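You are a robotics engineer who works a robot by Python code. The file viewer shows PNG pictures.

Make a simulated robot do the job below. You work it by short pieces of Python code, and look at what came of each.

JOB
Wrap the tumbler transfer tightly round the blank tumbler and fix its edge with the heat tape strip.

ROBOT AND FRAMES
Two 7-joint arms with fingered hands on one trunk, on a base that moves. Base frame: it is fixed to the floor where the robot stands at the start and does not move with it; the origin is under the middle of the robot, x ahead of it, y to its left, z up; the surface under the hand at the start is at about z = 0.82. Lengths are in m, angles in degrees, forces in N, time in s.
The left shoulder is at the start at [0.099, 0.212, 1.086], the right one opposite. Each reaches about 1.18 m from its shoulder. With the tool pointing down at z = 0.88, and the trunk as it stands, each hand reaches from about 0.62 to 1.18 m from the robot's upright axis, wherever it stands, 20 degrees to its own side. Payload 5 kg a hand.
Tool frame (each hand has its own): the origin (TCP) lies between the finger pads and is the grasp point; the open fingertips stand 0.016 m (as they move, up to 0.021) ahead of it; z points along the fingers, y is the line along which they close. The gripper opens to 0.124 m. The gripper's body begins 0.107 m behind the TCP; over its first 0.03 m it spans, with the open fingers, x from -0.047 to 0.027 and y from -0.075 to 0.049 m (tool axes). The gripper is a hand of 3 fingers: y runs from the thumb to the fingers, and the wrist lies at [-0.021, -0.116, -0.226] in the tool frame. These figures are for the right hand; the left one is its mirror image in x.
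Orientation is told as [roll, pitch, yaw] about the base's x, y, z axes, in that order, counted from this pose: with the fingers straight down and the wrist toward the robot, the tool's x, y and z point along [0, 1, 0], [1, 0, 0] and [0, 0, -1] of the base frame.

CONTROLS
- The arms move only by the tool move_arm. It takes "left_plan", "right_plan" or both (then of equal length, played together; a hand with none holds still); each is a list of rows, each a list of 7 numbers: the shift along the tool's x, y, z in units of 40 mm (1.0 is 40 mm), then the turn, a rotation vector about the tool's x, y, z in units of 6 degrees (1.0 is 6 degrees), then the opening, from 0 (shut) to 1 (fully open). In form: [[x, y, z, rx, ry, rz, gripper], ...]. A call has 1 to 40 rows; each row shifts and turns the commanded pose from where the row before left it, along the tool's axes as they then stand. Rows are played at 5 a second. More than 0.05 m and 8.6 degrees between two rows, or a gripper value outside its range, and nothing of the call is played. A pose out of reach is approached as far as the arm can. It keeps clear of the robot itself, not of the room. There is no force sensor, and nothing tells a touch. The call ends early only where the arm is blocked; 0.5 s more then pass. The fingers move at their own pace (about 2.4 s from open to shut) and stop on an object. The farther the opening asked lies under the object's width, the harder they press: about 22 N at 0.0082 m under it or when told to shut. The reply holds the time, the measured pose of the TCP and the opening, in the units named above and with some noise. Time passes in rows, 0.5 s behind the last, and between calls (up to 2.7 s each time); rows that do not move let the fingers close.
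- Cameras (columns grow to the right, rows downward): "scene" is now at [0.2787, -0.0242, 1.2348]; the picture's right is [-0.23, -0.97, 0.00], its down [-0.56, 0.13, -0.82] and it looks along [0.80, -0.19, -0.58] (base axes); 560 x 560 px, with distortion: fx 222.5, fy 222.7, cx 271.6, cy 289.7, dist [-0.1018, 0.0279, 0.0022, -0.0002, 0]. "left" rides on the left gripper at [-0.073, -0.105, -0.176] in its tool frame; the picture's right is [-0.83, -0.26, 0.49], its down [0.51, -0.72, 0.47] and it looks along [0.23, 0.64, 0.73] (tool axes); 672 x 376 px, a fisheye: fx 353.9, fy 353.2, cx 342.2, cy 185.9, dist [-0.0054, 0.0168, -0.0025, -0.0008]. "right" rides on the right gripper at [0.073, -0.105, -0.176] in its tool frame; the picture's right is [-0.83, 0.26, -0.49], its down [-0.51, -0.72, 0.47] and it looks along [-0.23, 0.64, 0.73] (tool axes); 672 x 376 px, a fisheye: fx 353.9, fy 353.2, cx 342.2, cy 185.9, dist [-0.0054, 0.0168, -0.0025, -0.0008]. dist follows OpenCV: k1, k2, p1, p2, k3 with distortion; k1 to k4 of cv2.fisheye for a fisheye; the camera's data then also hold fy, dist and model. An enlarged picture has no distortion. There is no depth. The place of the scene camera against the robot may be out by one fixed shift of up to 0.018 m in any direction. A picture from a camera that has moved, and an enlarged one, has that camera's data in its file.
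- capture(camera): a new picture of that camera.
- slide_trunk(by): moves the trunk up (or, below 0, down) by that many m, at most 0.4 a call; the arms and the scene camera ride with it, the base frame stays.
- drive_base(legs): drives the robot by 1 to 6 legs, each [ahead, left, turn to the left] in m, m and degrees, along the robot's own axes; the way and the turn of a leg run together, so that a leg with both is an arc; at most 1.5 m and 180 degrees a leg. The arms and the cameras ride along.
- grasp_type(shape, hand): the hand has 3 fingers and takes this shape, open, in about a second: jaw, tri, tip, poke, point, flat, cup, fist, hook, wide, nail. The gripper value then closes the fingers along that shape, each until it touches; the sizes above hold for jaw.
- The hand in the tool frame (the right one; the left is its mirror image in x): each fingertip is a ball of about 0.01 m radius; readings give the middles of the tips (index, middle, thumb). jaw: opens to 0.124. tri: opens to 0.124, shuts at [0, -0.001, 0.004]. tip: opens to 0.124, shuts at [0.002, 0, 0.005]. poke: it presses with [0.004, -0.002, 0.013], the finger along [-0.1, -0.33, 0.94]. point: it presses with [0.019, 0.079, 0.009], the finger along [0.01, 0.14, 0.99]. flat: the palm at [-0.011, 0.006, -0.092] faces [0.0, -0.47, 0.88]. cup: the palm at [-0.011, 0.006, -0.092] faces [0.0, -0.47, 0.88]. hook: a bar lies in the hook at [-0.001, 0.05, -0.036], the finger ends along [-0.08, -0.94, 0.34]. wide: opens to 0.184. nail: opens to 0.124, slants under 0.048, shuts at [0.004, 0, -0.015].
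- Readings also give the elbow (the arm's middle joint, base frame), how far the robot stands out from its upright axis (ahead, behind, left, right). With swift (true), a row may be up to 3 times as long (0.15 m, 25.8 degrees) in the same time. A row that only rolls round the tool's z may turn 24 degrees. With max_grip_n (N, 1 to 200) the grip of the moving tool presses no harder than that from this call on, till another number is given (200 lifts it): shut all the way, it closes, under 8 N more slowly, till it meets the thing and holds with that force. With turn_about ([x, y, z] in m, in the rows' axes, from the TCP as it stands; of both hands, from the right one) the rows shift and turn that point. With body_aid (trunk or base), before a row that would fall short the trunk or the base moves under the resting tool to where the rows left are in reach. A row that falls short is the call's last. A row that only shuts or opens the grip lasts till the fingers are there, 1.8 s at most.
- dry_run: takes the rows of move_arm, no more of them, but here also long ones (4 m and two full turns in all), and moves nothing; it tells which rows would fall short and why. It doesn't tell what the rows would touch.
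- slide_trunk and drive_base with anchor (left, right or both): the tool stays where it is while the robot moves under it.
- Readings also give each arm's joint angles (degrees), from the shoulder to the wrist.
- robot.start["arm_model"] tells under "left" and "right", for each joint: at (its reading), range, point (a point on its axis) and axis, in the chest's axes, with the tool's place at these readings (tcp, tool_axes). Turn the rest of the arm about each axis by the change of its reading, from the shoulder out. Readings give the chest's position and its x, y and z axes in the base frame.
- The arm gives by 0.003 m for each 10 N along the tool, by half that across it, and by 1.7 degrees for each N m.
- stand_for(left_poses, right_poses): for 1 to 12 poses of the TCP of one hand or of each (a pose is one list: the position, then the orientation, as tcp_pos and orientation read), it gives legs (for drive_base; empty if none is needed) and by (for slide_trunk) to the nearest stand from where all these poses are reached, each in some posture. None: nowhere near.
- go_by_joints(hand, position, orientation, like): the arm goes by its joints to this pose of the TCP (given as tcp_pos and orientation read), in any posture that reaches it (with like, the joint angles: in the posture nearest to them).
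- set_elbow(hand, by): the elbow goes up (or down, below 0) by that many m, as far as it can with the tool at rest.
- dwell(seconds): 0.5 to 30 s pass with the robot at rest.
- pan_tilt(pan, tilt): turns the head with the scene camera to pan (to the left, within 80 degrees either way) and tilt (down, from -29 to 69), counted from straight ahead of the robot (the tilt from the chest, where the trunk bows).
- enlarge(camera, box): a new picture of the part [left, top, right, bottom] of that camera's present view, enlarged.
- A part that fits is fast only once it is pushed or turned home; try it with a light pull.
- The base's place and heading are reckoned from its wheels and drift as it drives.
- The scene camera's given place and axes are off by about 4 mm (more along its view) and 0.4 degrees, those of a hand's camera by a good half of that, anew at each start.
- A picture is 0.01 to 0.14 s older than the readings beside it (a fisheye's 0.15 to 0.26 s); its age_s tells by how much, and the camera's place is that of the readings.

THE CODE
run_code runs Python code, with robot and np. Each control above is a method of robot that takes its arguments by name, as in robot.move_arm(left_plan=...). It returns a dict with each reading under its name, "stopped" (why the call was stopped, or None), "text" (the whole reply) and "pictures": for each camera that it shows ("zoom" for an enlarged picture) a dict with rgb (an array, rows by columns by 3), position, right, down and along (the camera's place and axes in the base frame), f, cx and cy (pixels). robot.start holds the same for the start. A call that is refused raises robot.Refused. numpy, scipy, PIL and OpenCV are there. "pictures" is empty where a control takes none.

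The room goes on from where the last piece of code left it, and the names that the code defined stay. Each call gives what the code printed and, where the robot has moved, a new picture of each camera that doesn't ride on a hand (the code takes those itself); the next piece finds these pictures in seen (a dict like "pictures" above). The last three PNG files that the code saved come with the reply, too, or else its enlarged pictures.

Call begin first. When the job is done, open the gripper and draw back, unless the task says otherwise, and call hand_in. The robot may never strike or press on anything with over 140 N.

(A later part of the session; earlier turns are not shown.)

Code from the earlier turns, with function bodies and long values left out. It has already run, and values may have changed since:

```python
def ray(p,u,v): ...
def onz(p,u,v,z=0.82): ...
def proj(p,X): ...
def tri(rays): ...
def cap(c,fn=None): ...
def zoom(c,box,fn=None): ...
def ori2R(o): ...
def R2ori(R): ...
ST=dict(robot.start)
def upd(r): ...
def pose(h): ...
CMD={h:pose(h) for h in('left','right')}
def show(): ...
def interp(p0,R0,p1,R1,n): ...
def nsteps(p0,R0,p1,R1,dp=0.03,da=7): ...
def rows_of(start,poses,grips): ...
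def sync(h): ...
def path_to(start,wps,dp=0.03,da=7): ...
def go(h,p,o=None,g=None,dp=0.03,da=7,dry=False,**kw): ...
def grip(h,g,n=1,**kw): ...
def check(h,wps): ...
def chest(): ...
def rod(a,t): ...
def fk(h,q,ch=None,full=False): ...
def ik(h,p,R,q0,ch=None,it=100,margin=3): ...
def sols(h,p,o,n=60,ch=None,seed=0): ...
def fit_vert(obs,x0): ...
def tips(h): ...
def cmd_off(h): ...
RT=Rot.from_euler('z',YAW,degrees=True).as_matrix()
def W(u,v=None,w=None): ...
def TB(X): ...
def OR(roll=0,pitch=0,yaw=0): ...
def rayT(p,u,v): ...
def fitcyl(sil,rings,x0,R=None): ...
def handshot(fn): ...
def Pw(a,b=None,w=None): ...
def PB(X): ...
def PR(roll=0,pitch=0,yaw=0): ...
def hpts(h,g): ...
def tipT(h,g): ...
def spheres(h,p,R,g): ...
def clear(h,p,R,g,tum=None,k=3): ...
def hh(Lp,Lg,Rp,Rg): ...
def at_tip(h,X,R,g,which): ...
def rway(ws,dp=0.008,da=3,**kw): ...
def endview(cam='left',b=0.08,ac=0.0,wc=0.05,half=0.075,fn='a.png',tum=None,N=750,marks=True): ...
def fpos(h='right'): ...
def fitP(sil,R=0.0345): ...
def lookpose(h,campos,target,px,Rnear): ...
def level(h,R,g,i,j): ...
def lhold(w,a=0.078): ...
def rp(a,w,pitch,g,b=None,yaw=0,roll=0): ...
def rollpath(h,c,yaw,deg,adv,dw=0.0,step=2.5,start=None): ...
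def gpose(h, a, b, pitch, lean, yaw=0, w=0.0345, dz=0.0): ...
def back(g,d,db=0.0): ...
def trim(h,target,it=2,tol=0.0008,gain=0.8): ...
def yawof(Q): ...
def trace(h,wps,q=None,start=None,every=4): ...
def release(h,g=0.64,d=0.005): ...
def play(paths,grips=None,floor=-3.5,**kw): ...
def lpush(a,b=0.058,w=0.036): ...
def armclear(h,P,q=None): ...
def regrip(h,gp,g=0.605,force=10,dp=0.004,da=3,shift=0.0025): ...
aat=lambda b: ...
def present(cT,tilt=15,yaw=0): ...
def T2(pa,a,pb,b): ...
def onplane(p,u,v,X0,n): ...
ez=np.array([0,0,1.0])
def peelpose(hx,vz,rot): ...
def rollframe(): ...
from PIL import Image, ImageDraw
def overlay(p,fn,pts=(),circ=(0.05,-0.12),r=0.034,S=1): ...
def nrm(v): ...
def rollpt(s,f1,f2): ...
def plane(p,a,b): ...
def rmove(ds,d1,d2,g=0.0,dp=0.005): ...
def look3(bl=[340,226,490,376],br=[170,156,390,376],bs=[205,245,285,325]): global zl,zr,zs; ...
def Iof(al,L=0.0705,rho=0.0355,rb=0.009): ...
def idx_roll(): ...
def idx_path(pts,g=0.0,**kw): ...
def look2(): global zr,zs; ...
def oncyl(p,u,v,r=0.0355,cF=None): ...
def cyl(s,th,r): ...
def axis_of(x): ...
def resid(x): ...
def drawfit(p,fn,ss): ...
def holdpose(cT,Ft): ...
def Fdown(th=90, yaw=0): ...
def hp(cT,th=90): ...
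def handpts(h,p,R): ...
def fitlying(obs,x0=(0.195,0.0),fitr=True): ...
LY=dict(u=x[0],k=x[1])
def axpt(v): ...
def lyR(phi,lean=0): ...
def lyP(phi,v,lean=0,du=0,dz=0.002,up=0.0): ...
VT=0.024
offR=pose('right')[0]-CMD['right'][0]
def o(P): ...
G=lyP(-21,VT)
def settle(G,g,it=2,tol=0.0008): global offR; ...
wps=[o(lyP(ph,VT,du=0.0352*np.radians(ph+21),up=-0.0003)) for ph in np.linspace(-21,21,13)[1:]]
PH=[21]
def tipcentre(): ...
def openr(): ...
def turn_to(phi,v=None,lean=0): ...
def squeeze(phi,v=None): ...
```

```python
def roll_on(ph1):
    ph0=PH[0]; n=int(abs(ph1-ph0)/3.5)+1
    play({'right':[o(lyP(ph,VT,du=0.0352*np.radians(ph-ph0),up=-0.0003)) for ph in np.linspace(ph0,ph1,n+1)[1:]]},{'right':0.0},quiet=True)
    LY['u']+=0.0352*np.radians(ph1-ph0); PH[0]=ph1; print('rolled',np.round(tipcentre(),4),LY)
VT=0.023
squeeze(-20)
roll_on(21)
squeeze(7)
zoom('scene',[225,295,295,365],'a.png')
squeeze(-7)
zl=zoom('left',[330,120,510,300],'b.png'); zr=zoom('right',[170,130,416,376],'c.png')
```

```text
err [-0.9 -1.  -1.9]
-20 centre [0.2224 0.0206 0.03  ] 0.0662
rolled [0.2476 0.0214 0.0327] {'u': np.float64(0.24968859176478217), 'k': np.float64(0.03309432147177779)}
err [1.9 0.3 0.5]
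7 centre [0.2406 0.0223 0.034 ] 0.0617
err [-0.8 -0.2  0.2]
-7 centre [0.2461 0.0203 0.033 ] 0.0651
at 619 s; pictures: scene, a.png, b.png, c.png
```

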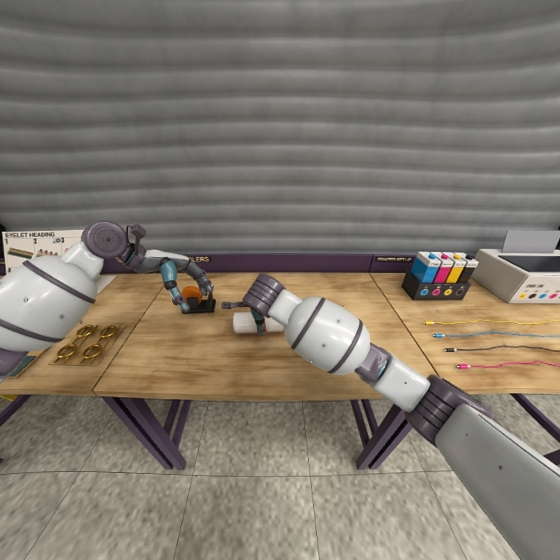

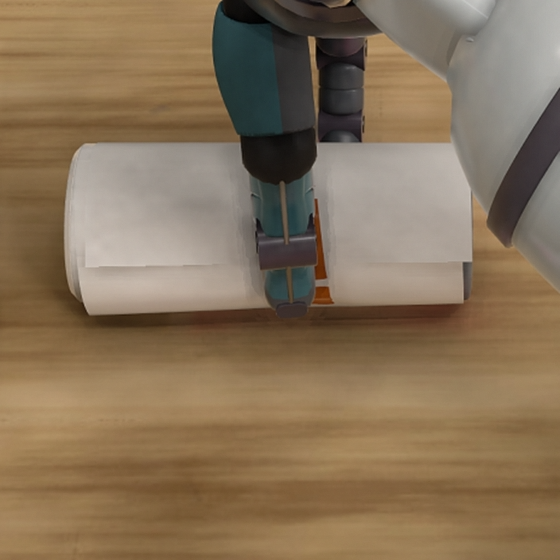

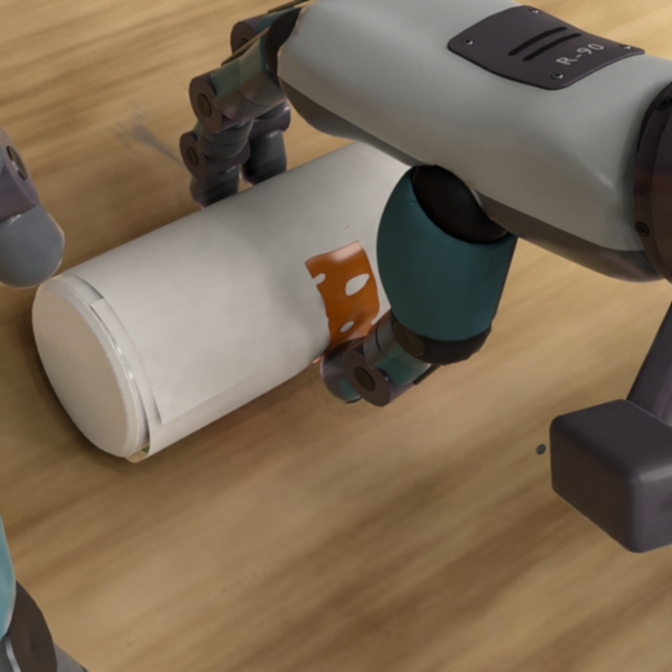

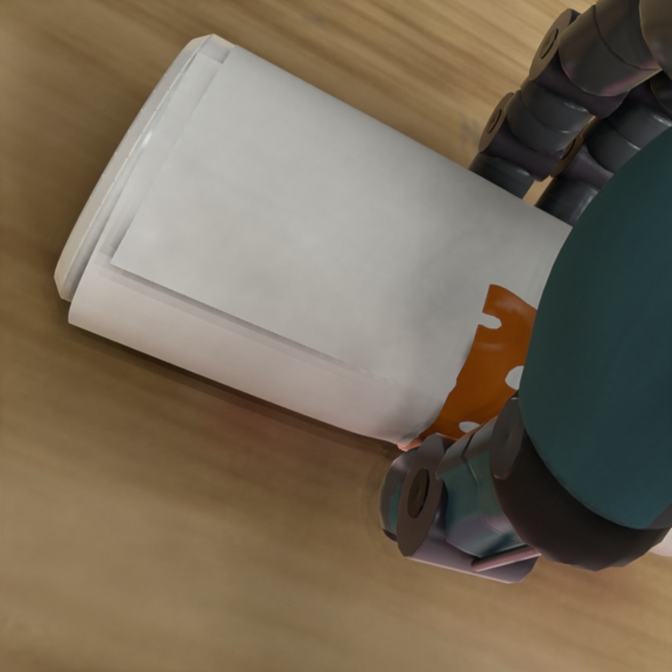

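```python
VT=0.021
squeeze(-20)
roll_on(14)
squeeze(1)
openr()
G=lyP(1,VT)
play({'right':path_to(CMD['right'],[o((G[0]+0.05*ez,G[1])),(W(0.21,-0.10,0.16),lyR(0,20))],0.012,4)},{'right':0.7})
zs=zoom('scene',[225,290,295,360],'a.png'); zl=zoom('left',[310,130,480,300],'b.png'); pr=cap('right','c.png')
```

```text
err [-0.1  0.9  0.2]
-20 centre [0.2474 0.0198 0.0332] 0.0658
rolled [0.2684 0.0183 0.0338] {'u': np.float64(0.2705766922526503), 'k': np.float64(0.03309432147177779)}
err [-0.8  0.6 -0.4]
1 centre [0.2613 0.0205 0.0332] 0.0627
  right at [ 0.7468 -0.4497  0.9806] [ 20.1  -0.1 -11.7] err mm [ 3.  -0.7  0.6] deg [ 0.1 -0.1 -0.1] gap 0.0884 elbow [0.3025, -0.7481, 0.9639] q [73.9, 33.8, -36.0, 110.6, 42.2, -84.6, 54.7]
at 639 s; pictures: scene, a.png, b.png, c.png
```

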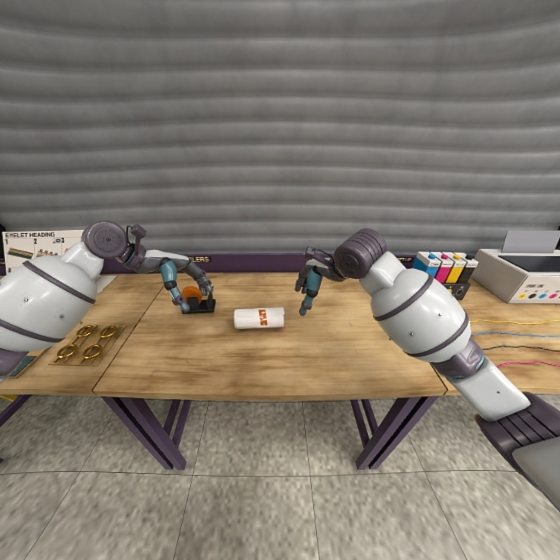

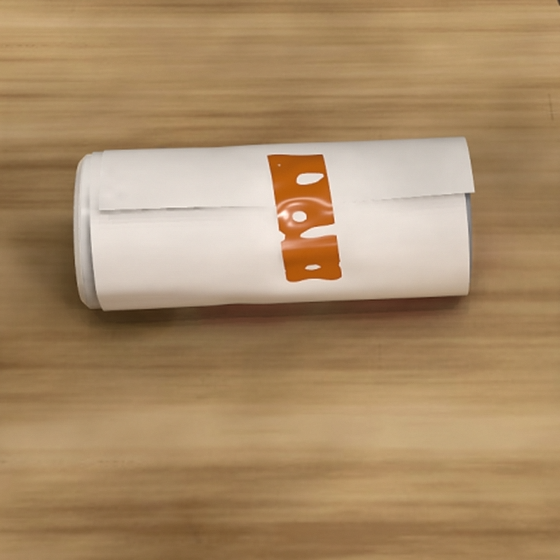

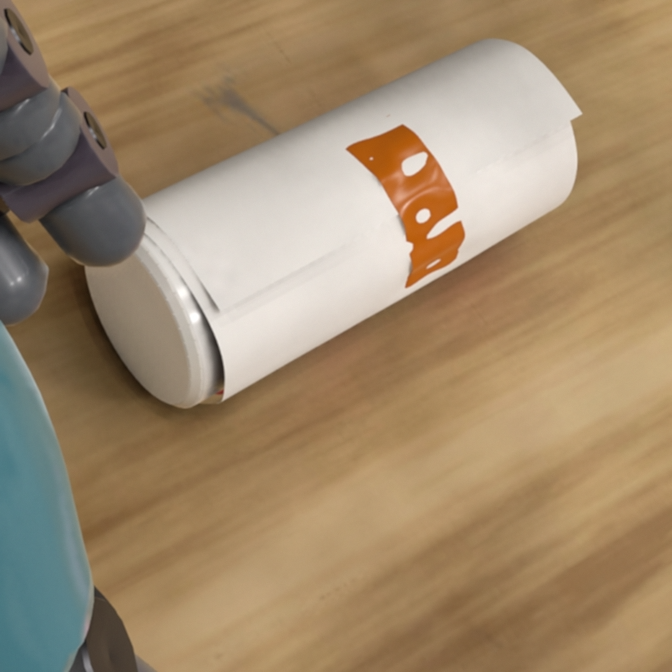

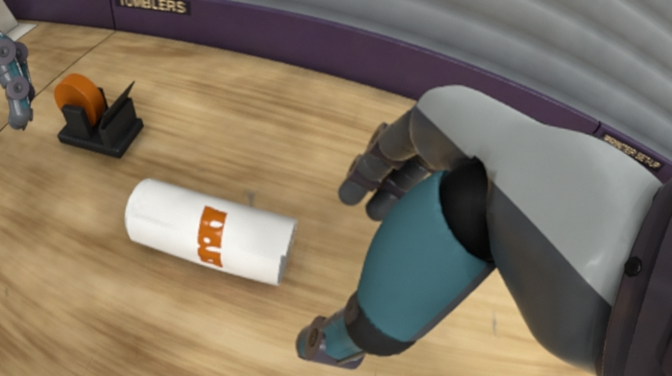

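```python
p0=robot.start['pictures']['scene']
Image.fromarray(p0['rgb']).resize((1120,1120),Image.LANCZOS).crop((300,380,860,800)).resize((1120,840),Image.LANCZOS).save('a.png')
zr=zoom('right',[110,130,310,330],'b.png')
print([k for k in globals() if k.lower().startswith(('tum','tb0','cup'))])
```

```text
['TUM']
at 639 s; pictures: a.png, b.png
```

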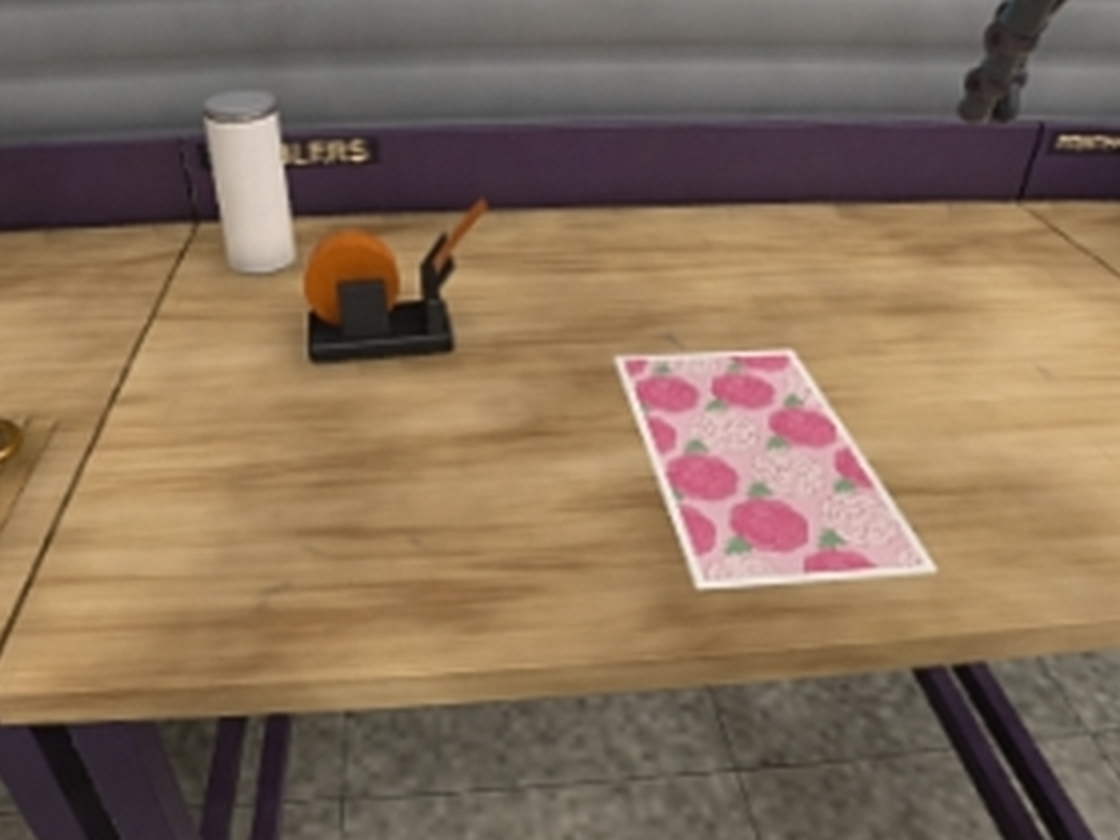

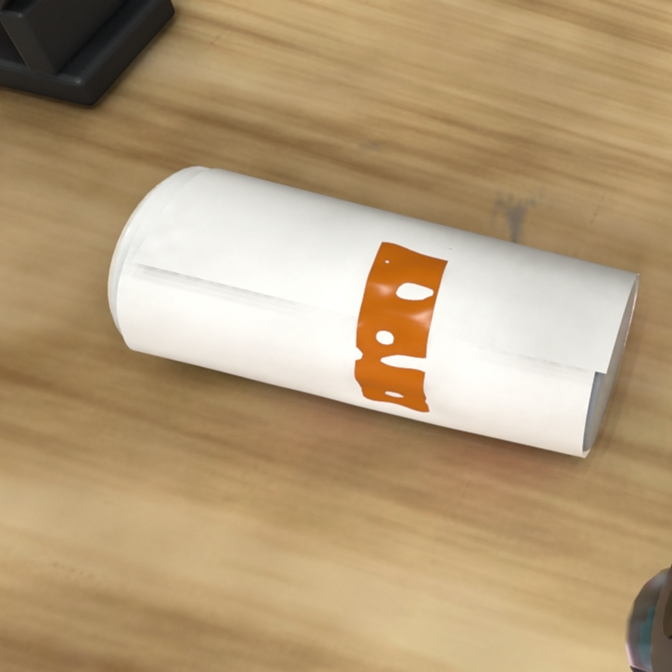

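```python
obs=[(zl,uv) for uv in [(150,196),(300,128),(480,42),(228,397),(380,312),(560,205)]]+[(zr,uv) for uv in [(210,168),(400,211),(630,272),(135,350),(350,402),(580,455)]]
x=fitlying(obs,x0=(0.265,-0.02))
LY=dict(u=x[0],k=x[1])
aT=RT@nrm(np.array([LY['k'],1,0])); Fl=np.c_[aT,-RT@nrm(np.array([1,-LY['k'],0])),-ez]
for n,uv in [('flap lid corner',(607,374)),('inner lid edge',(590,400)),('flap bottom corner',(137,265)),('inner bottom edge',(118,290)),('tumbler bottom',(109,285)),('tape start',(415,252)),('tape end',(397,405))]:
    print(n,oncyl(zr,*uv,r=0.0355,cF=(axpt(0.0),Fl)))
LEAN=35; VG=-0.008
G=lyP(0,VG,LEAN,dz=-0.002)
print(np.round(handpts('right',*G),3)[:3])
# tumbler frame in the tool
axT=G[1].T@aT; cT_=G[1].T@(axpt(VG)-G[0]); print(axT,cT_)
def upright(u,v,w,yaw):
    # tool y horizontal; axis toward the bottom end pointing down
    yv=RT@np.array([-np.sin(np.radians(yaw)),np.cos(np.radians(yaw)),0]); a_=-ez
    A=np.c_[axT,[0,1,0],np.cross(axT,[0,1,0])]; B=np.c_[a_,yv,np.cross(a_,yv)]; R=B@A.T
    return W(u,v,w)-R@cT_,R
for yaw in (10,35,60):
    U=upright(0.27,0.0,0.16,yaw); print(yaw,np.round(RT.T@U[1][:,2],2))
    trace('right',[(G[0]-0.07*G[1][:,2],G[1]),G,(G[0]+0.15*ez,G[1]),upright(0.27,0,0.2,yaw),upright(0.27,0,0.125,yaw)],every=6)
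```

```text
[ 0.266  -0.0634  0.0349] [ 1.1 -0.3 -0.7 -1.  -0.5 -1.9 -0.5  0.9 -0.6  1.3  1.4  0.7]
flap lid corner (np.float64(-0.0541), -55.2)
inner lid edge (np.float64(-0.0506), -38.8)
flap bottom corner (np.float64(0.1073), -52.5)
inner bottom edge (np.float64(0.1119), -36.4)
tumbler bottom (np.float64(0.115), -38.0)
tape start (np.float64(0.0223), -97.6)
tape end (np.float64(0.0162), 2.7)
[[ 0.344  0.001  0.029]
 [ 0.345 -0.012  0.02 ]
 [ 0.194 -0.01   0.031]]
[ 0.8192 -0.      0.5736] [-0.    -0.001 -0.002]
10 [ 0.81  0.14 -0.57]
   [ 72.  33. -35. 108.  44. -80.  53.] 0.0 elbow [-0.18 -0.46  0.13] wrist [ 0.11 -0.2   0.34]
   [ 66.  24. -37.  93.  45. -61.  45.] 0.0 elbow [-0.19 -0.4   0.08] wrist [ 0.16 -0.16  0.21]
   [ 76.  24. -34.  99.  49. -74.  51.] 0.0 elbow [-0.14 -0.4   0.13] wrist [ 0.16 -0.16  0.36]
   [ 80.  29. -42. 101.  50. -64.  18.] 0.0 elbow [-0.13 -0.43  0.16] wrist [ 0.15 -0.14  0.36]
   [ 84.  33. -50. 104.  54. -53. -18.] 0.0 elbow [-0.13 -0.46  0.2 ] wrist [ 0.13 -0.14  0.36]
   [ 89.  38. -59. 105.  63. -44. -59.] 0.0 elbow [-0.13 -0.49  0.23] wrist [ 0.12 -0.14  0.35]
   [ 84.  38. -61. 103.  60. -39. -61.] 0.0 elbow [-0.15 -0.49  0.2 ] wrist [ 0.12 -0.14  0.27]
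35 [ 0.67  0.47 -0.57]
   [ 72.  33. -35. 108.  44. -80.  53.] 0.0 elbow [-0.18 -0.46  0.13] wrist [ 0.11 -0.2   0.34]
   [ 66.  24. -37.  93.  45. -61.  45.] 0.0 elbow [-0.19 -0.4   0.08] wrist [ 0.16 -0.16  0.21]
   [ 76.  24. -34.  99.  49. -74.  51.] 0.0 elbow [-0.14 -0.4   0.13] wrist [ 0.16 -0.16  0.36]
   [ 78.  29. -39.  99.  58. -59.  11.] 0.0 elbow [-0.14 -0.43  0.15] wrist [ 0.16 -0.17  0.34]
   [ 80.  32. -43.  98.  76. -51. -39.] 0.0 elbow [-0.14 -0.45  0.17] wrist [ 0.17 -0.18  0.34]
   [ 82.  32. -44.  94.  92. -57. -89.] 0.0 elbow [-0.13 -0.45  0.18] wrist [ 0.19 -0.19  0.34]
   [  78.   31.  -45.   91.   94.  -58. -110.] 0.0 elbow [-0.15 -0.44  0.15] wrist [ 0.2  -0.19  0.27]
60 [ 0.41  0.71 -0.57]
   [ 72.  33. -35. 108.  44. -80.  53.] 0.0 elbow [-0.18 -0.46  0.13] wrist [ 0.11 -0.2   0.34]
   [ 66.  24. -37.  93.  45. -61.  45.] 0.0 elbow [-0.19 -0.4   0.08] wrist [ 0.16 -0.16  0.21]
   [ 76.  24. -34.  99.  49. -74.  51.] 0.0 elbow [-0.14 -0.4   0.13] wrist [ 0.16 -0.16  0.36]
   [ 75.  29. -36.  97.  65. -56.   6.] 0.0 elbow [-0.15 -0.43  0.14] wrist [ 0.17 -0.19  0.33]
   [ 76.  28. -35.  91.  91. -56. -50.] 0.0 elbow [-0.15 -0.43  0.14] wrist [ 0.2  -0.22  0.31]
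   [ 80.  24. -34.  81. 104. -73. -97.] 0.0 elbow [-0.12 -0.4   0.16] wrist [ 0.25 -0.22  0.32]
   [  84.   22.  -37.   74.  105.  -88. -130.] 0.0 elbow [-0.1  -0.38  0.18] wrist [ 0.28 -0.21  0.32]
   [  81.   22.  -37.   73.  104.  -86. -134.] 0.0 elbow [-0.11 -0.38  0.16] wrist [ 0.28 -0.21  0.27]
at 639 s; pictures: none, as the robot has not moved
```

```python
offR=pose('right')[0]-CMD['right'][0]
pre=(G[0]-0.075*G[1][:,2],G[1])
play({'right':path_to(CMD['right'],[o(pre)],0.02,4)},{'right':0.68})
offR=pose('right')[0]-CMD['right'][0]
play({'right':path_to(CMD['right'],[o((G[0]+0.002*ez,G[1]))],0.01,4)},{'right':0.68})
settle(G,0.68)
print(np.round(TB(tips('right')),4))
zl=zoom('left',[320,110,520,310],'a.png')
grip('right',0.0,n=4,max_grip_n=18); print(np.round(TB(tips('right')),4),ST['right_fingertips'])
zl=zoom('left',[320,110,520,310],'b.png'); pr=cap('right','c.png')
```

```text
right at [ 0.8164 -0.4115  0.9129] [34.7 -0.2 -6.1] err mm [ 6.  -2.2 -1.5] deg [-0.3 -0.2 -0. ] gap 0.0861 elbow [0.3055, -0.7066, 0.9261] q [69.4, 27.9, -33.9, 96.0, 50.2, -65.8, 44.7]
  right at [ 0.8162 -0.3671  0.8549] [34.7 -0.2 -6.2] err mm [ 4.2 -2.2 -2.2] deg [-0.3 -0.2 -0.1] gap 0.0861 elbow [0.3001, -0.673, 0.8953] q [66.3, 24.2, -36.5, 93.9, 44.6, -61.7, 45.6]
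err [1.  0.1 0.2]
[[ 0.3214  0.0051  0.0342]
 [ 0.3224 -0.0139  0.021 ]
 [ 0.2167 -0.0073  0.03  ]]
  right at [ 0.8185 -0.3677  0.8539] [34.7 -0.3 -6.3] err mm [ 4.8 -0.8 -0.7] deg [-0.3 -0.3 -0.2] gap 0.0621 elbow [0.3017, -0.6712, 0.8952] q [66.2, 24.2, -36.5, 93.7, 44.7, -61.4, 45.4]
[[ 0.3068  0.005   0.034 ]
 [ 0.3047 -0.0164  0.0207]
 [ 0.2196 -0.0071  0.0316]] [[0.0082, 0.0375, 0.0058], [-0.0168, 0.0341, 0.0046], [0.0014, -0.0503, 0.0035]]
at 646 s; pictures: scene, a.png, b.png, c.png
```

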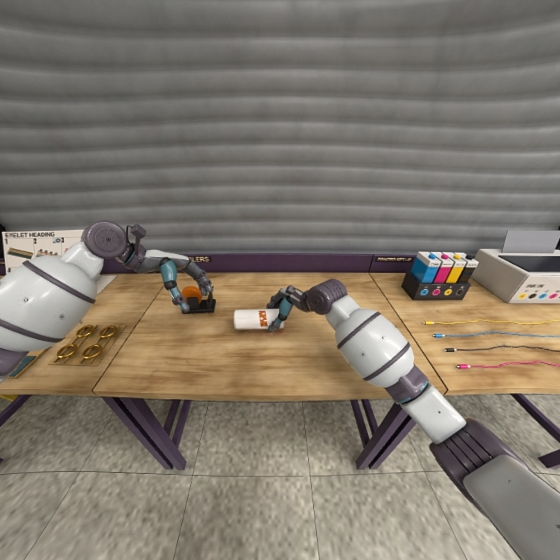

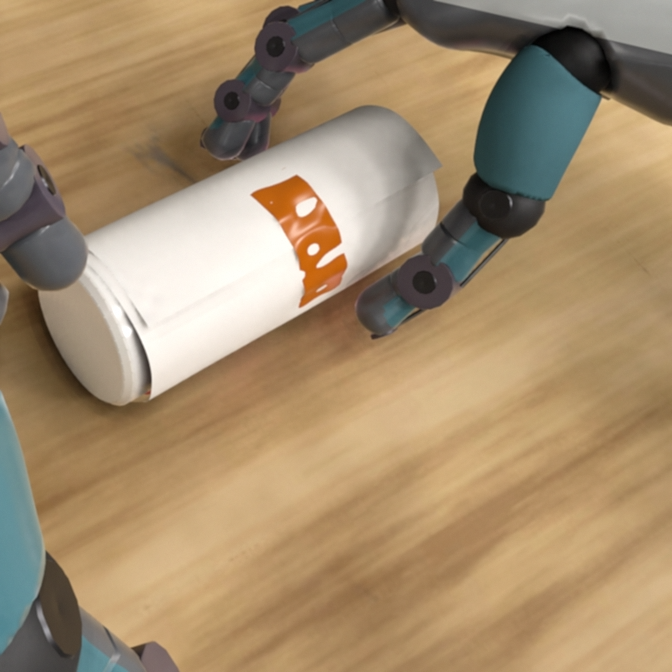

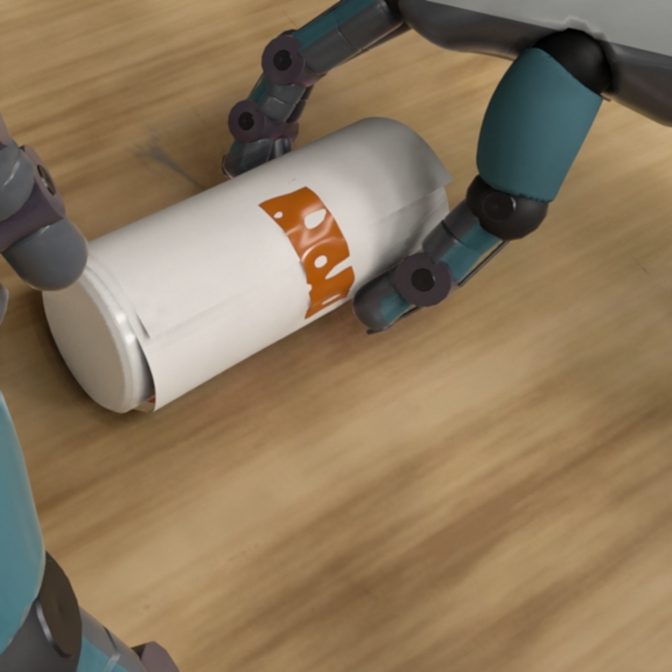

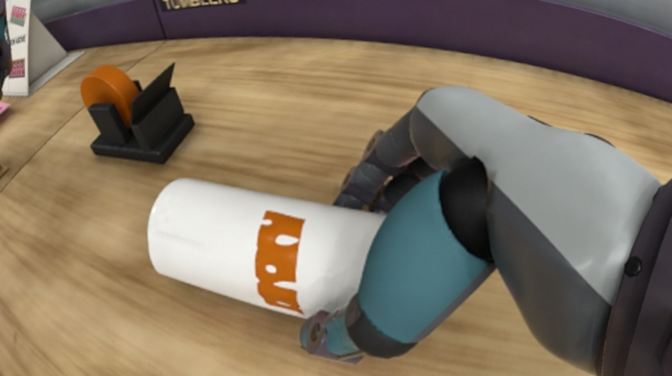

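```python
p,R=CMD['right']
play({'right':[(p+k*0.006*ez,R) for k in range(1,6)]},{'right':0.0})
print(ST['right_fingertips'])
pr=cap('right','c.png'); zs=zoom('scene',[220,270,320,370],'a.png')
```

```text
right at [ 0.817  -0.3696  0.8836] [34.9  0.1 -6.3] err mm [ 3.3 -2.7 -1. ] deg [-0.1  0.1 -0.2] gap 0.0606 elbow [0.31, -0.6778, 0.9042] q [67.9, 24.4, -35.7, 95.1, 45.7, -64.3, 46.5]
[[0.0082, 0.0375, 0.0058], [-0.0161, 0.0323, 0.005], [0.0005, -0.0497, 0.0031]]
at 651 s; pictures: scene, c.png, a.png
```

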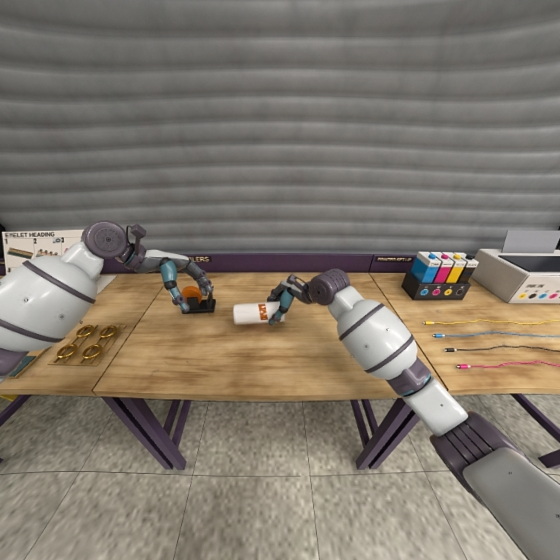

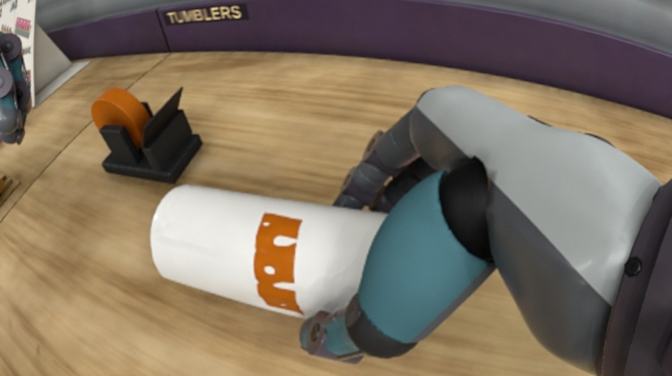

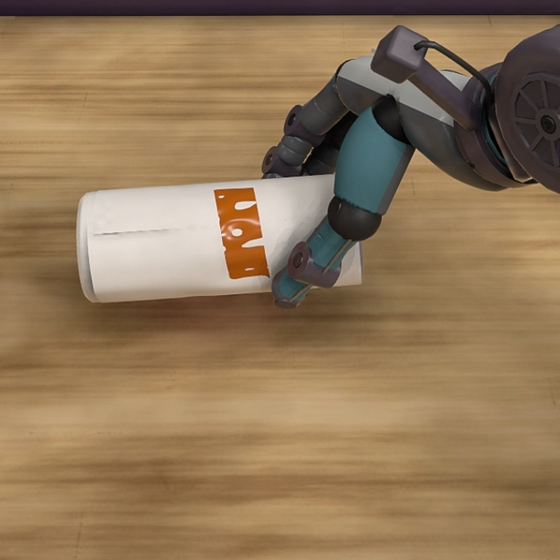

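```python
p,R=CMD['right']
play({'right':path_to(CMD['right'],[(p+0.15*ez-0.06*RT[:,1]-0.05*RT[:,0],R)],0.015,4)},{'right':0.0})
pr=cap('right'); zs=zoom('scene',[225,235,335,345],'a.png'); zr=zoom('right',[130,130,376,376],'b.png')
pR,RR=pose('right')
ax=RR@axT; cc=pR+RR@np.array([0,-0.007,-0.002]); B=cc+0.125*ax; print(TB(B),RT.T@ax)
for Rn in [OR(0,-60,-70),OR(-30,-45,-60),OR(-70,0,-20)]:
    for px in [(500,260),(470,120)]:
        p_,R_=lookpose('left',B+0.30*ax,B,px,Rn); h_=handpts('left',p_,R_)
        print(px,np.round(TB(p_),3),np.round(R2ori(RT.T@R_)),'minw',h_[:,2].min().round(3),'minv',h_[:,1].min().round(3)); trace('left',[(p_,R_)],every=100)
```

```text
right at [ 0.7545 -0.417   1.0364] [34.9  0.  -6.3] err mm [0.2 0.7 1.8] deg [-0.1  0.  -0.2] gap 0.0606 elbow [0.3081, -0.7355, 0.958] q [73.3, 31.7, -29.4, 108.6, 54.0, -78.2, 52.8]
[0.2008 0.0566 0.2178] [-0.0593  0.9982 -0.0017]
(500, 260) [0.279 0.167 0.259] [ -7. -72. -78.] minw 0.186 minv 0.139
   [ 72.  48. -27. 102.  84. -75.  29.] 0.0 elbow [-0.23  0.55  0.19] wrist [0.12 0.37 0.38]
   [ 71.  20.  -3.  66. 125. -83. -70.] 0.0 elbow [-0.15  0.36  0.1 ] wrist [0.27 0.42 0.22]
(470, 120) [0.302 0.177 0.189] [  3. -51. -79.] minw 0.129 minv 0.127
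   [ 72.  48. -28. 101.  83. -76.  28.] 0.0 elbow [-0.23  0.55  0.19] wrist [0.13 0.37 0.38]
   [ 72.  27. -12.  69. 113. -77. -71.] 0.0 elbow [-0.16  0.41  0.12] wrist [0.26 0.42 0.24]
(500, 260) [0.288 0.167 0.227] [-51. -61. -36.] minw 0.16 minv 0.141
   [ 71.  48. -27. 102.  84. -75.  29.] 0.0 elbow [-0.23  0.55  0.19] wrist [0.13 0.37 0.38]
   [ 69.  20.  -4.  65. 123. -78. -53.] 0.0 elbow [-0.16  0.37  0.09] wrist [0.27 0.42 0.19]
(470, 120) [0.282 0.176 0.149] [-29. -43. -56.] minw 0.096 minv 0.127
   [ 72.  47. -28. 101.  84. -76.  27.] 0.0 elbow [-0.23  0.54  0.19] wrist [0.13 0.37 0.37]
   [ 71.  28. -15.  66. 112. -79. -53.] 0.0 elbow [-0.17  0.42  0.12] wrist [0.27 0.42 0.21]
(500, 260) [0.248 0.165 0.14 ] [-85.  -6. -15.] minw 0.117 minv 0.141
   [ 71.  47. -27. 100.  86. -75.  32.] 0.0 elbow [-0.23  0.54  0.18] wrist [0.14 0.38 0.36]
   [ 58.  28. -11.  77. 114. -65.   7.] 0.0 elbow [-0.24  0.42  0.06] wrist [0.19 0.41 0.13]
(470, 120) [0.184 0.17  0.106] [-75.  -3. -36.] minw 0.094 minv 0.123
   [ 71.  47. -27.  99.  88. -77.  30.] 0.0 elbow [-0.23  0.54  0.18] wrist [0.14 0.38 0.36]
   [ 63.  32. -19.  72. 116. -83.  -0.] 0.0 elbow [-0.22  0.45  0.09] wrist [0.22 0.42 0.14]
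at 655 s; pictures: scene, a.png, b.png
```

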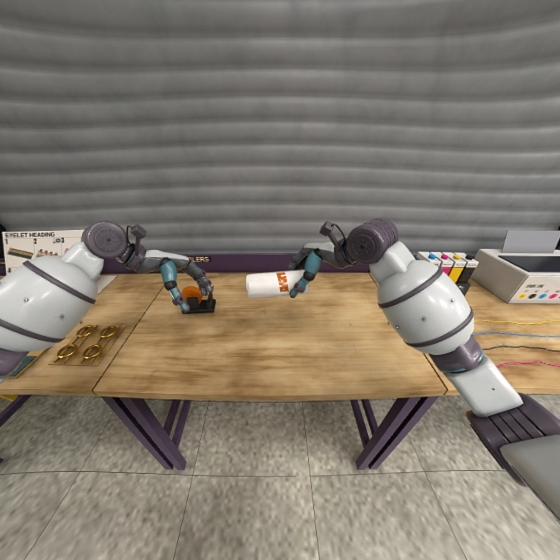

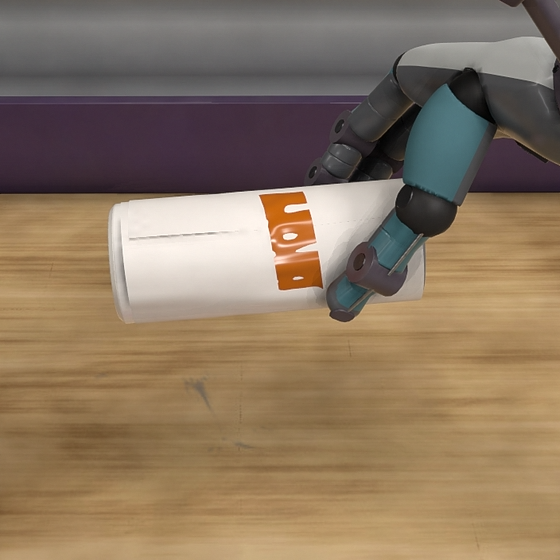

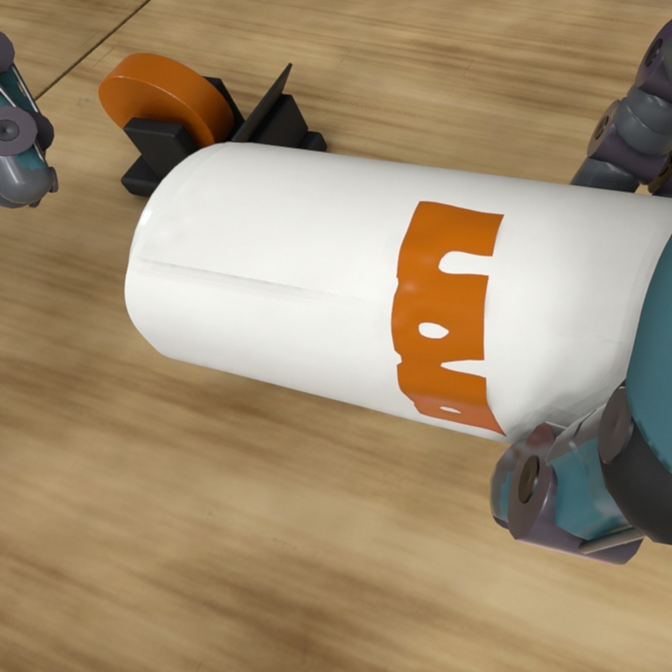

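```python
B2=B-0.006*ez
p_,R_=lookpose('left',B2+0.30*ax-0.012*ez,B2,(500,260),OR(0,-60,-70)); print(np.round(handpts('left',p_,R_),3))
go('left',p_,R_,g=0.75,dp=0.02,da=5)
pl=cap('left','a.png'); q=proj(pl,B2)[0]; print(q)
zl=zoom('left',[int(q[0]-65),int(q[1]-65),int(q[0]+65),int(q[1]+65)],'b.png')
```

```text
[[0.284 0.144 0.32 ]
 [0.3   0.145 0.319]
 [0.275 0.185 0.176]
 [0.28  0.192 0.349]
 [0.269 0.239 0.181]
 [0.27  0.264 0.276]
 [0.272 0.418 0.198]
 [0.184 0.357 0.198]
 [0.29  0.341 0.233]]
  left at [ 0.856  -0.1962  1.0681] [ -7.7 -74.3 -86.3] err mm [-0.9 -0.2 -0.7] deg [-0.1  0.2 -0.1] gap 0.0931 elbow [0.4614, 0.0612, 0.9157] q [70.0, 18.5, -1.1, 64.9, 125.6, -83.8, -71.2]
[500.687  259.5468]
at 663 s; pictures: scene, a.png, b.png
```

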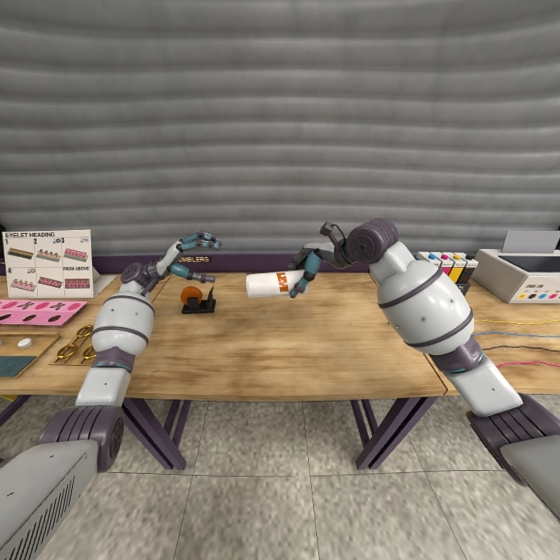

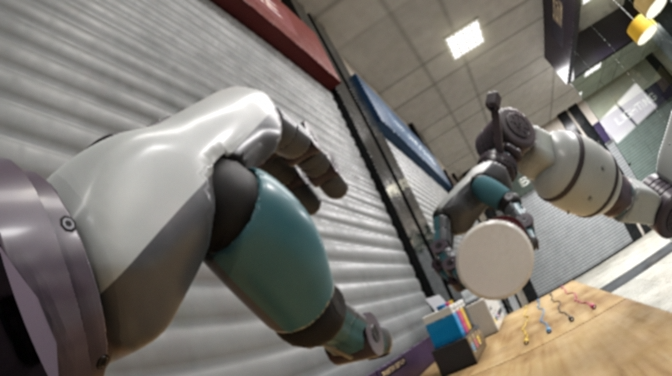

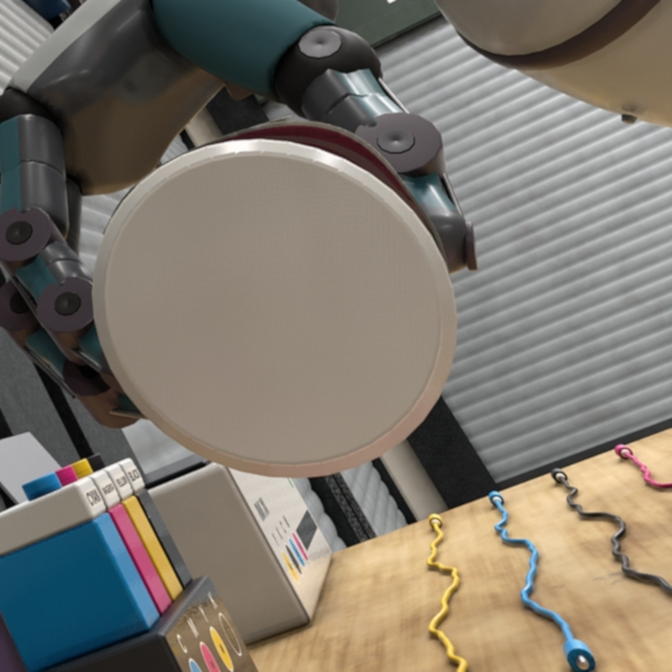

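```python
p,R=CMD['left']; go('left',p+0.07*RT[:,1]+0.01*ez-0.02*RT[:,0],R,g=0.75,dp=0.02)
cT_=np.array([0,-0.007,-0.002])
U=upright(0.25,-0.01,0.20,35)
trace('right',[U],every=5)
wps=path_to(CMD['right'],[U],0.01,3.5); print(len(wps))
print(min([hh(pose('left'),0.75,w_,0.52)[2] for w_ in wps]))
play({'right':wps},{'right':0.0})
print(ST['right_fingertips'])
zs=zoom('scene',[215,240,335,360],'a.png'); pl=cap('left','b.png'); pr=cap('right','c.png')
```

```text
left at [ 0.8497 -0.1222  1.0771] [ -7.8 -74.1 -86.2] err mm [ 0.7  1.5 -1.7] deg [ 0.1  0.3 -0.1] gap 0.0931 elbow [0.4561, 0.1001, 0.9222] q [69.6, 23.1, 1.6, 64.2, 128.5, -87.8, -69.5]
   [ 73.  32. -30. 109.  55. -75.  46.] 0.0 elbow [-0.17 -0.46  0.14] wrist [ 0.11 -0.22  0.38]
   [ 74.  34. -34. 108.  61. -62.  12.] 0.0 elbow [-0.17 -0.47  0.15] wrist [ 0.11 -0.22  0.37]
   [ 76.  36. -38. 105.  73. -53. -28.] 0.0 elbow [-0.17 -0.48  0.16] wrist [ 0.13 -0.21  0.35]
   [ 78.  35. -41. 101.  87. -55. -71.] 0.0 elbow [-0.16 -0.47  0.17] wrist [ 0.15 -0.21  0.35]
   [  80.   33.  -42.   97.   93.  -61. -102.] 0.0 elbow [-0.14 -0.46  0.18] wrist [ 0.17 -0.2   0.35]
40
178
  right at [ 0.8003 -0.3608  1.0188] [-55.1   0.  115. ] err mm [ 3.4 -0.8 -0.1] deg [ 0.  -0.1 -0.3] gap 0.0595 elbow [0.3365, -0.7383, 0.9941] q [80.1, 32.4, -42.0, 96.8, 92.7, -61.6, -102.0]
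[[0.0082, 0.0375, 0.0058], [-0.0161, 0.0321, 0.0051], [0.0005, -0.0489, 0.0034]]
at 677 s; pictures: scene, a.png, b.png, c.png
```

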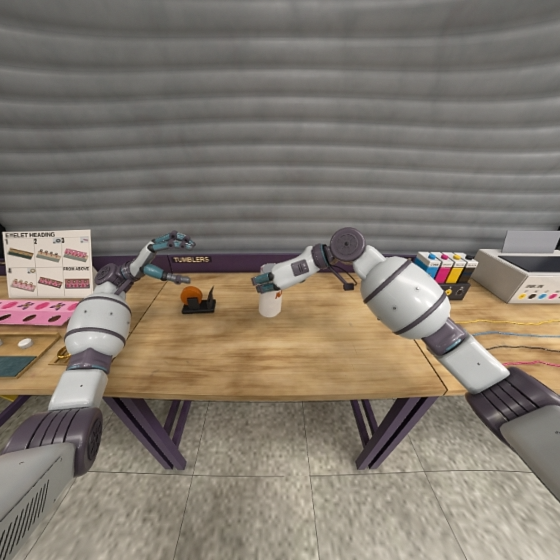

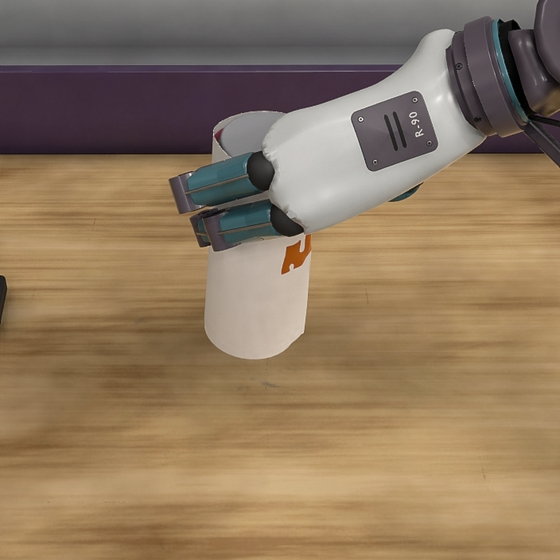

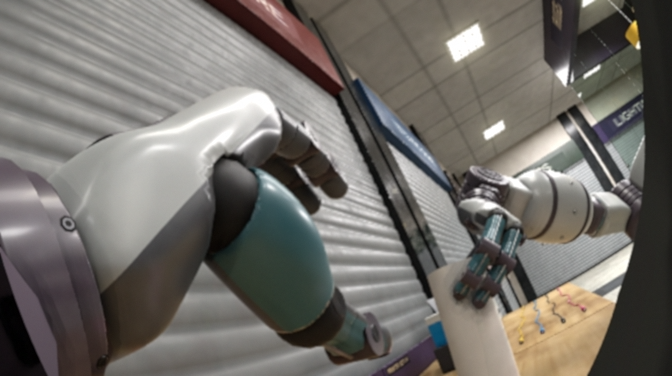

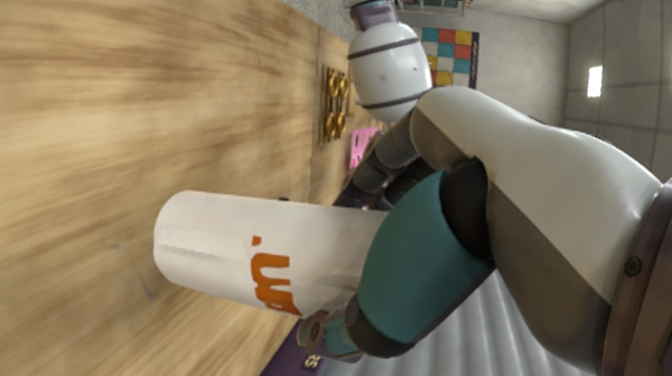

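```python
zr=zoom('right',[130,130,376,376],'a.png'); zl=zoom('left',[400,226,550,376],'b.png'); zs=zoom('scene',[240,255,305,320],'c.png')
```

```text
at 677 s; pictures: a.png, b.png, c.png
```

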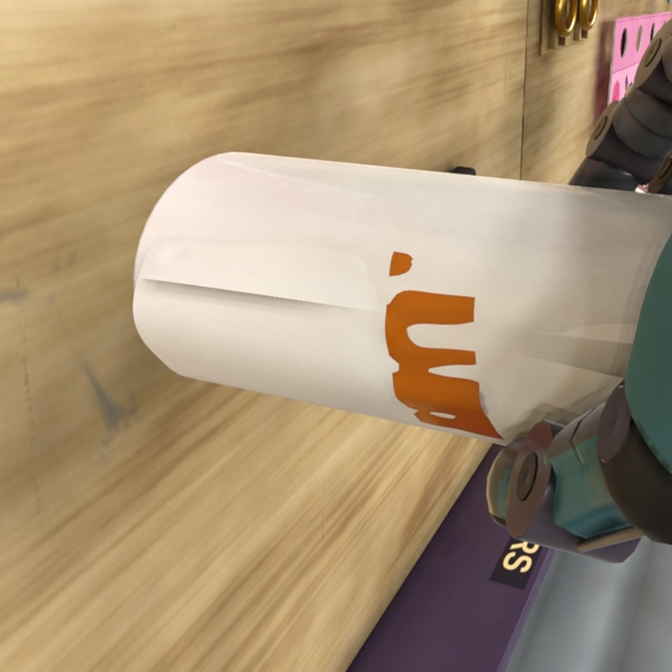

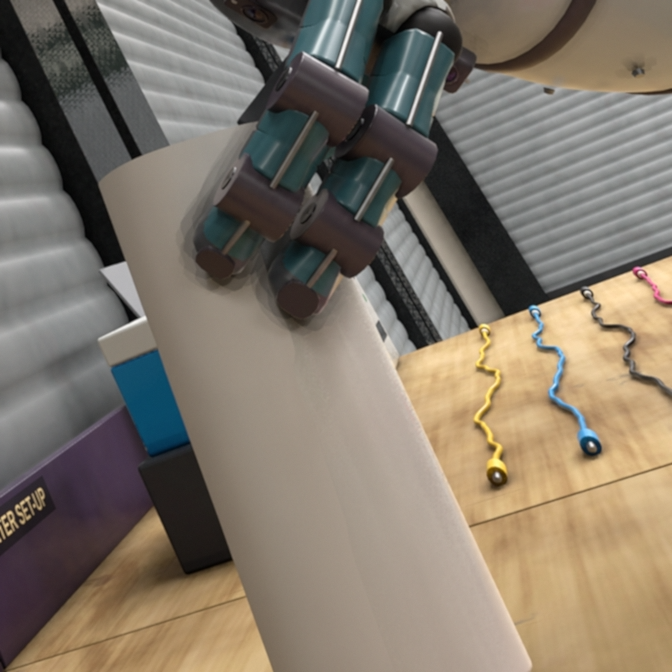

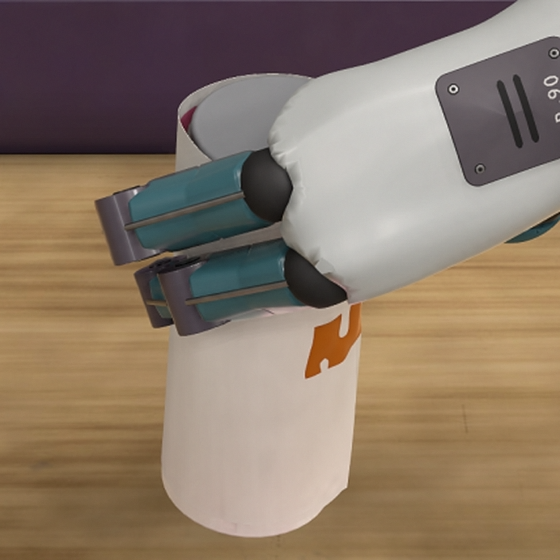

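```python
upd(robot.dwell(seconds=2))
zr=zoom('right',[130,130,376,376],'a.png'); zs=zoom('scene',[240,255,305,320],'c.png')
upd(robot.dwell(seconds=0.7))
zoom('right',[210,190,340,320],'b.png'); print(ST['right_fingertips'])
```

```text
[[0.0082, 0.0375, 0.0058], [-0.0161, 0.0321, 0.0051], [0.0005, -0.0489, 0.0034]]
at 679 s; pictures: scene, a.png, c.png, b.png
```

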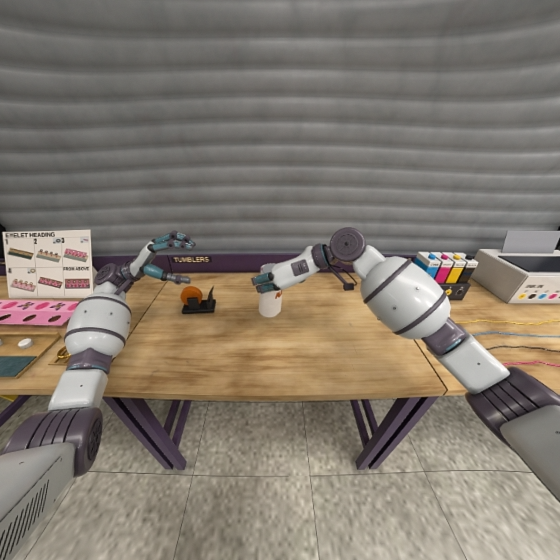

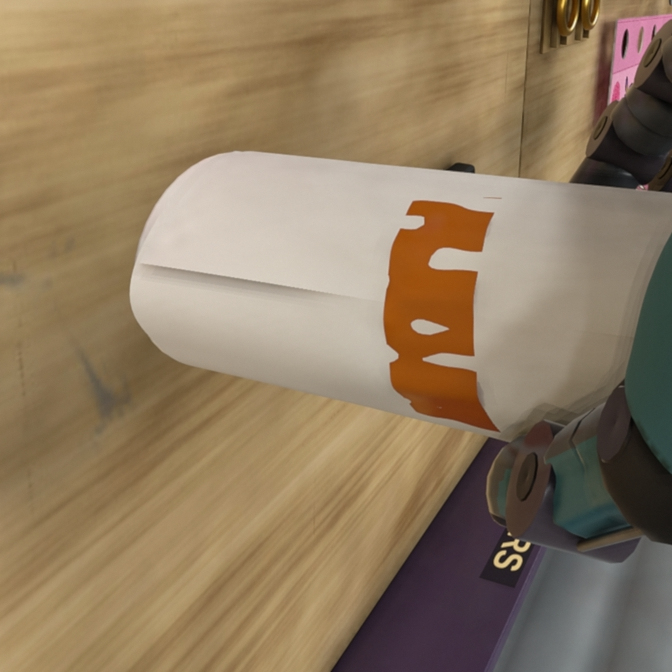

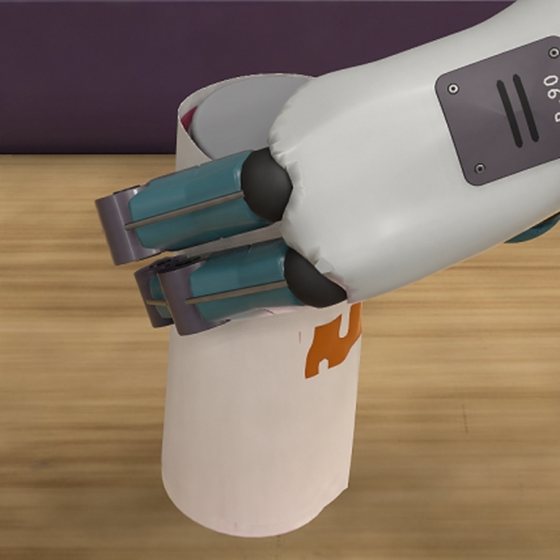

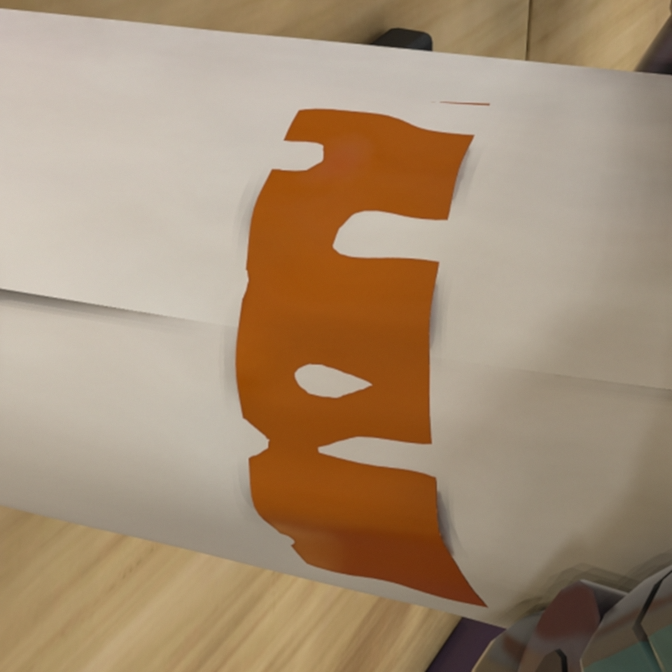

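```python
for camp in [(0.10,0.36,0.20),(0.08,0.30,0.17)]:
    for Rn in [OR(-60,-20,-20),OR(-30,-45,-60),OR(-80,10,-10)]:
        p_,R_=lookpose('left',W(*camp),W(0.25,-0.01,0.13),(520,210),Rn); h_=handpts('left',p_,R_)
        print(camp,np.round(TB(p_),3),np.round(R2ori(RT.T@R_)),'minw',h_[:,2].min().round(3),'minv',h_[:,1].min().round(3),'maxu',h_[:,0].max().round(3))
```

```text
(0.1, 0.36, 0.2) [0.237 0.231 0.094] [-58. -22.  -8.] minw 0.065 minv 0.217 maxu 0.316
(0.1, 0.36, 0.2) [0.269 0.231 0.16 ] [-25. -51. -35.] minw 0.1 minv 0.2 maxu 0.322
(0.1, 0.36, 0.2) [0.179 0.213 0.062] [-74.  11.   1.] minw 0.031 minv 0.209 maxu 0.27
(0.08, 0.3, 0.17) [0.235 0.182 0.075] [-61. -24.   0.] minw 0.044 minv 0.178 maxu 0.31
(0.08, 0.3, 0.17) [0.264 0.19  0.142] [-28. -54. -26.] minw 0.08 minv 0.167 maxu 0.318
(0.08, 0.3, 0.17) [0.18  0.156 0.043] [-77.  10.   7.] minw 0.013 minv 0.145 maxu 0.264
at 679 s; pictures: none, as the robot has not moved
```

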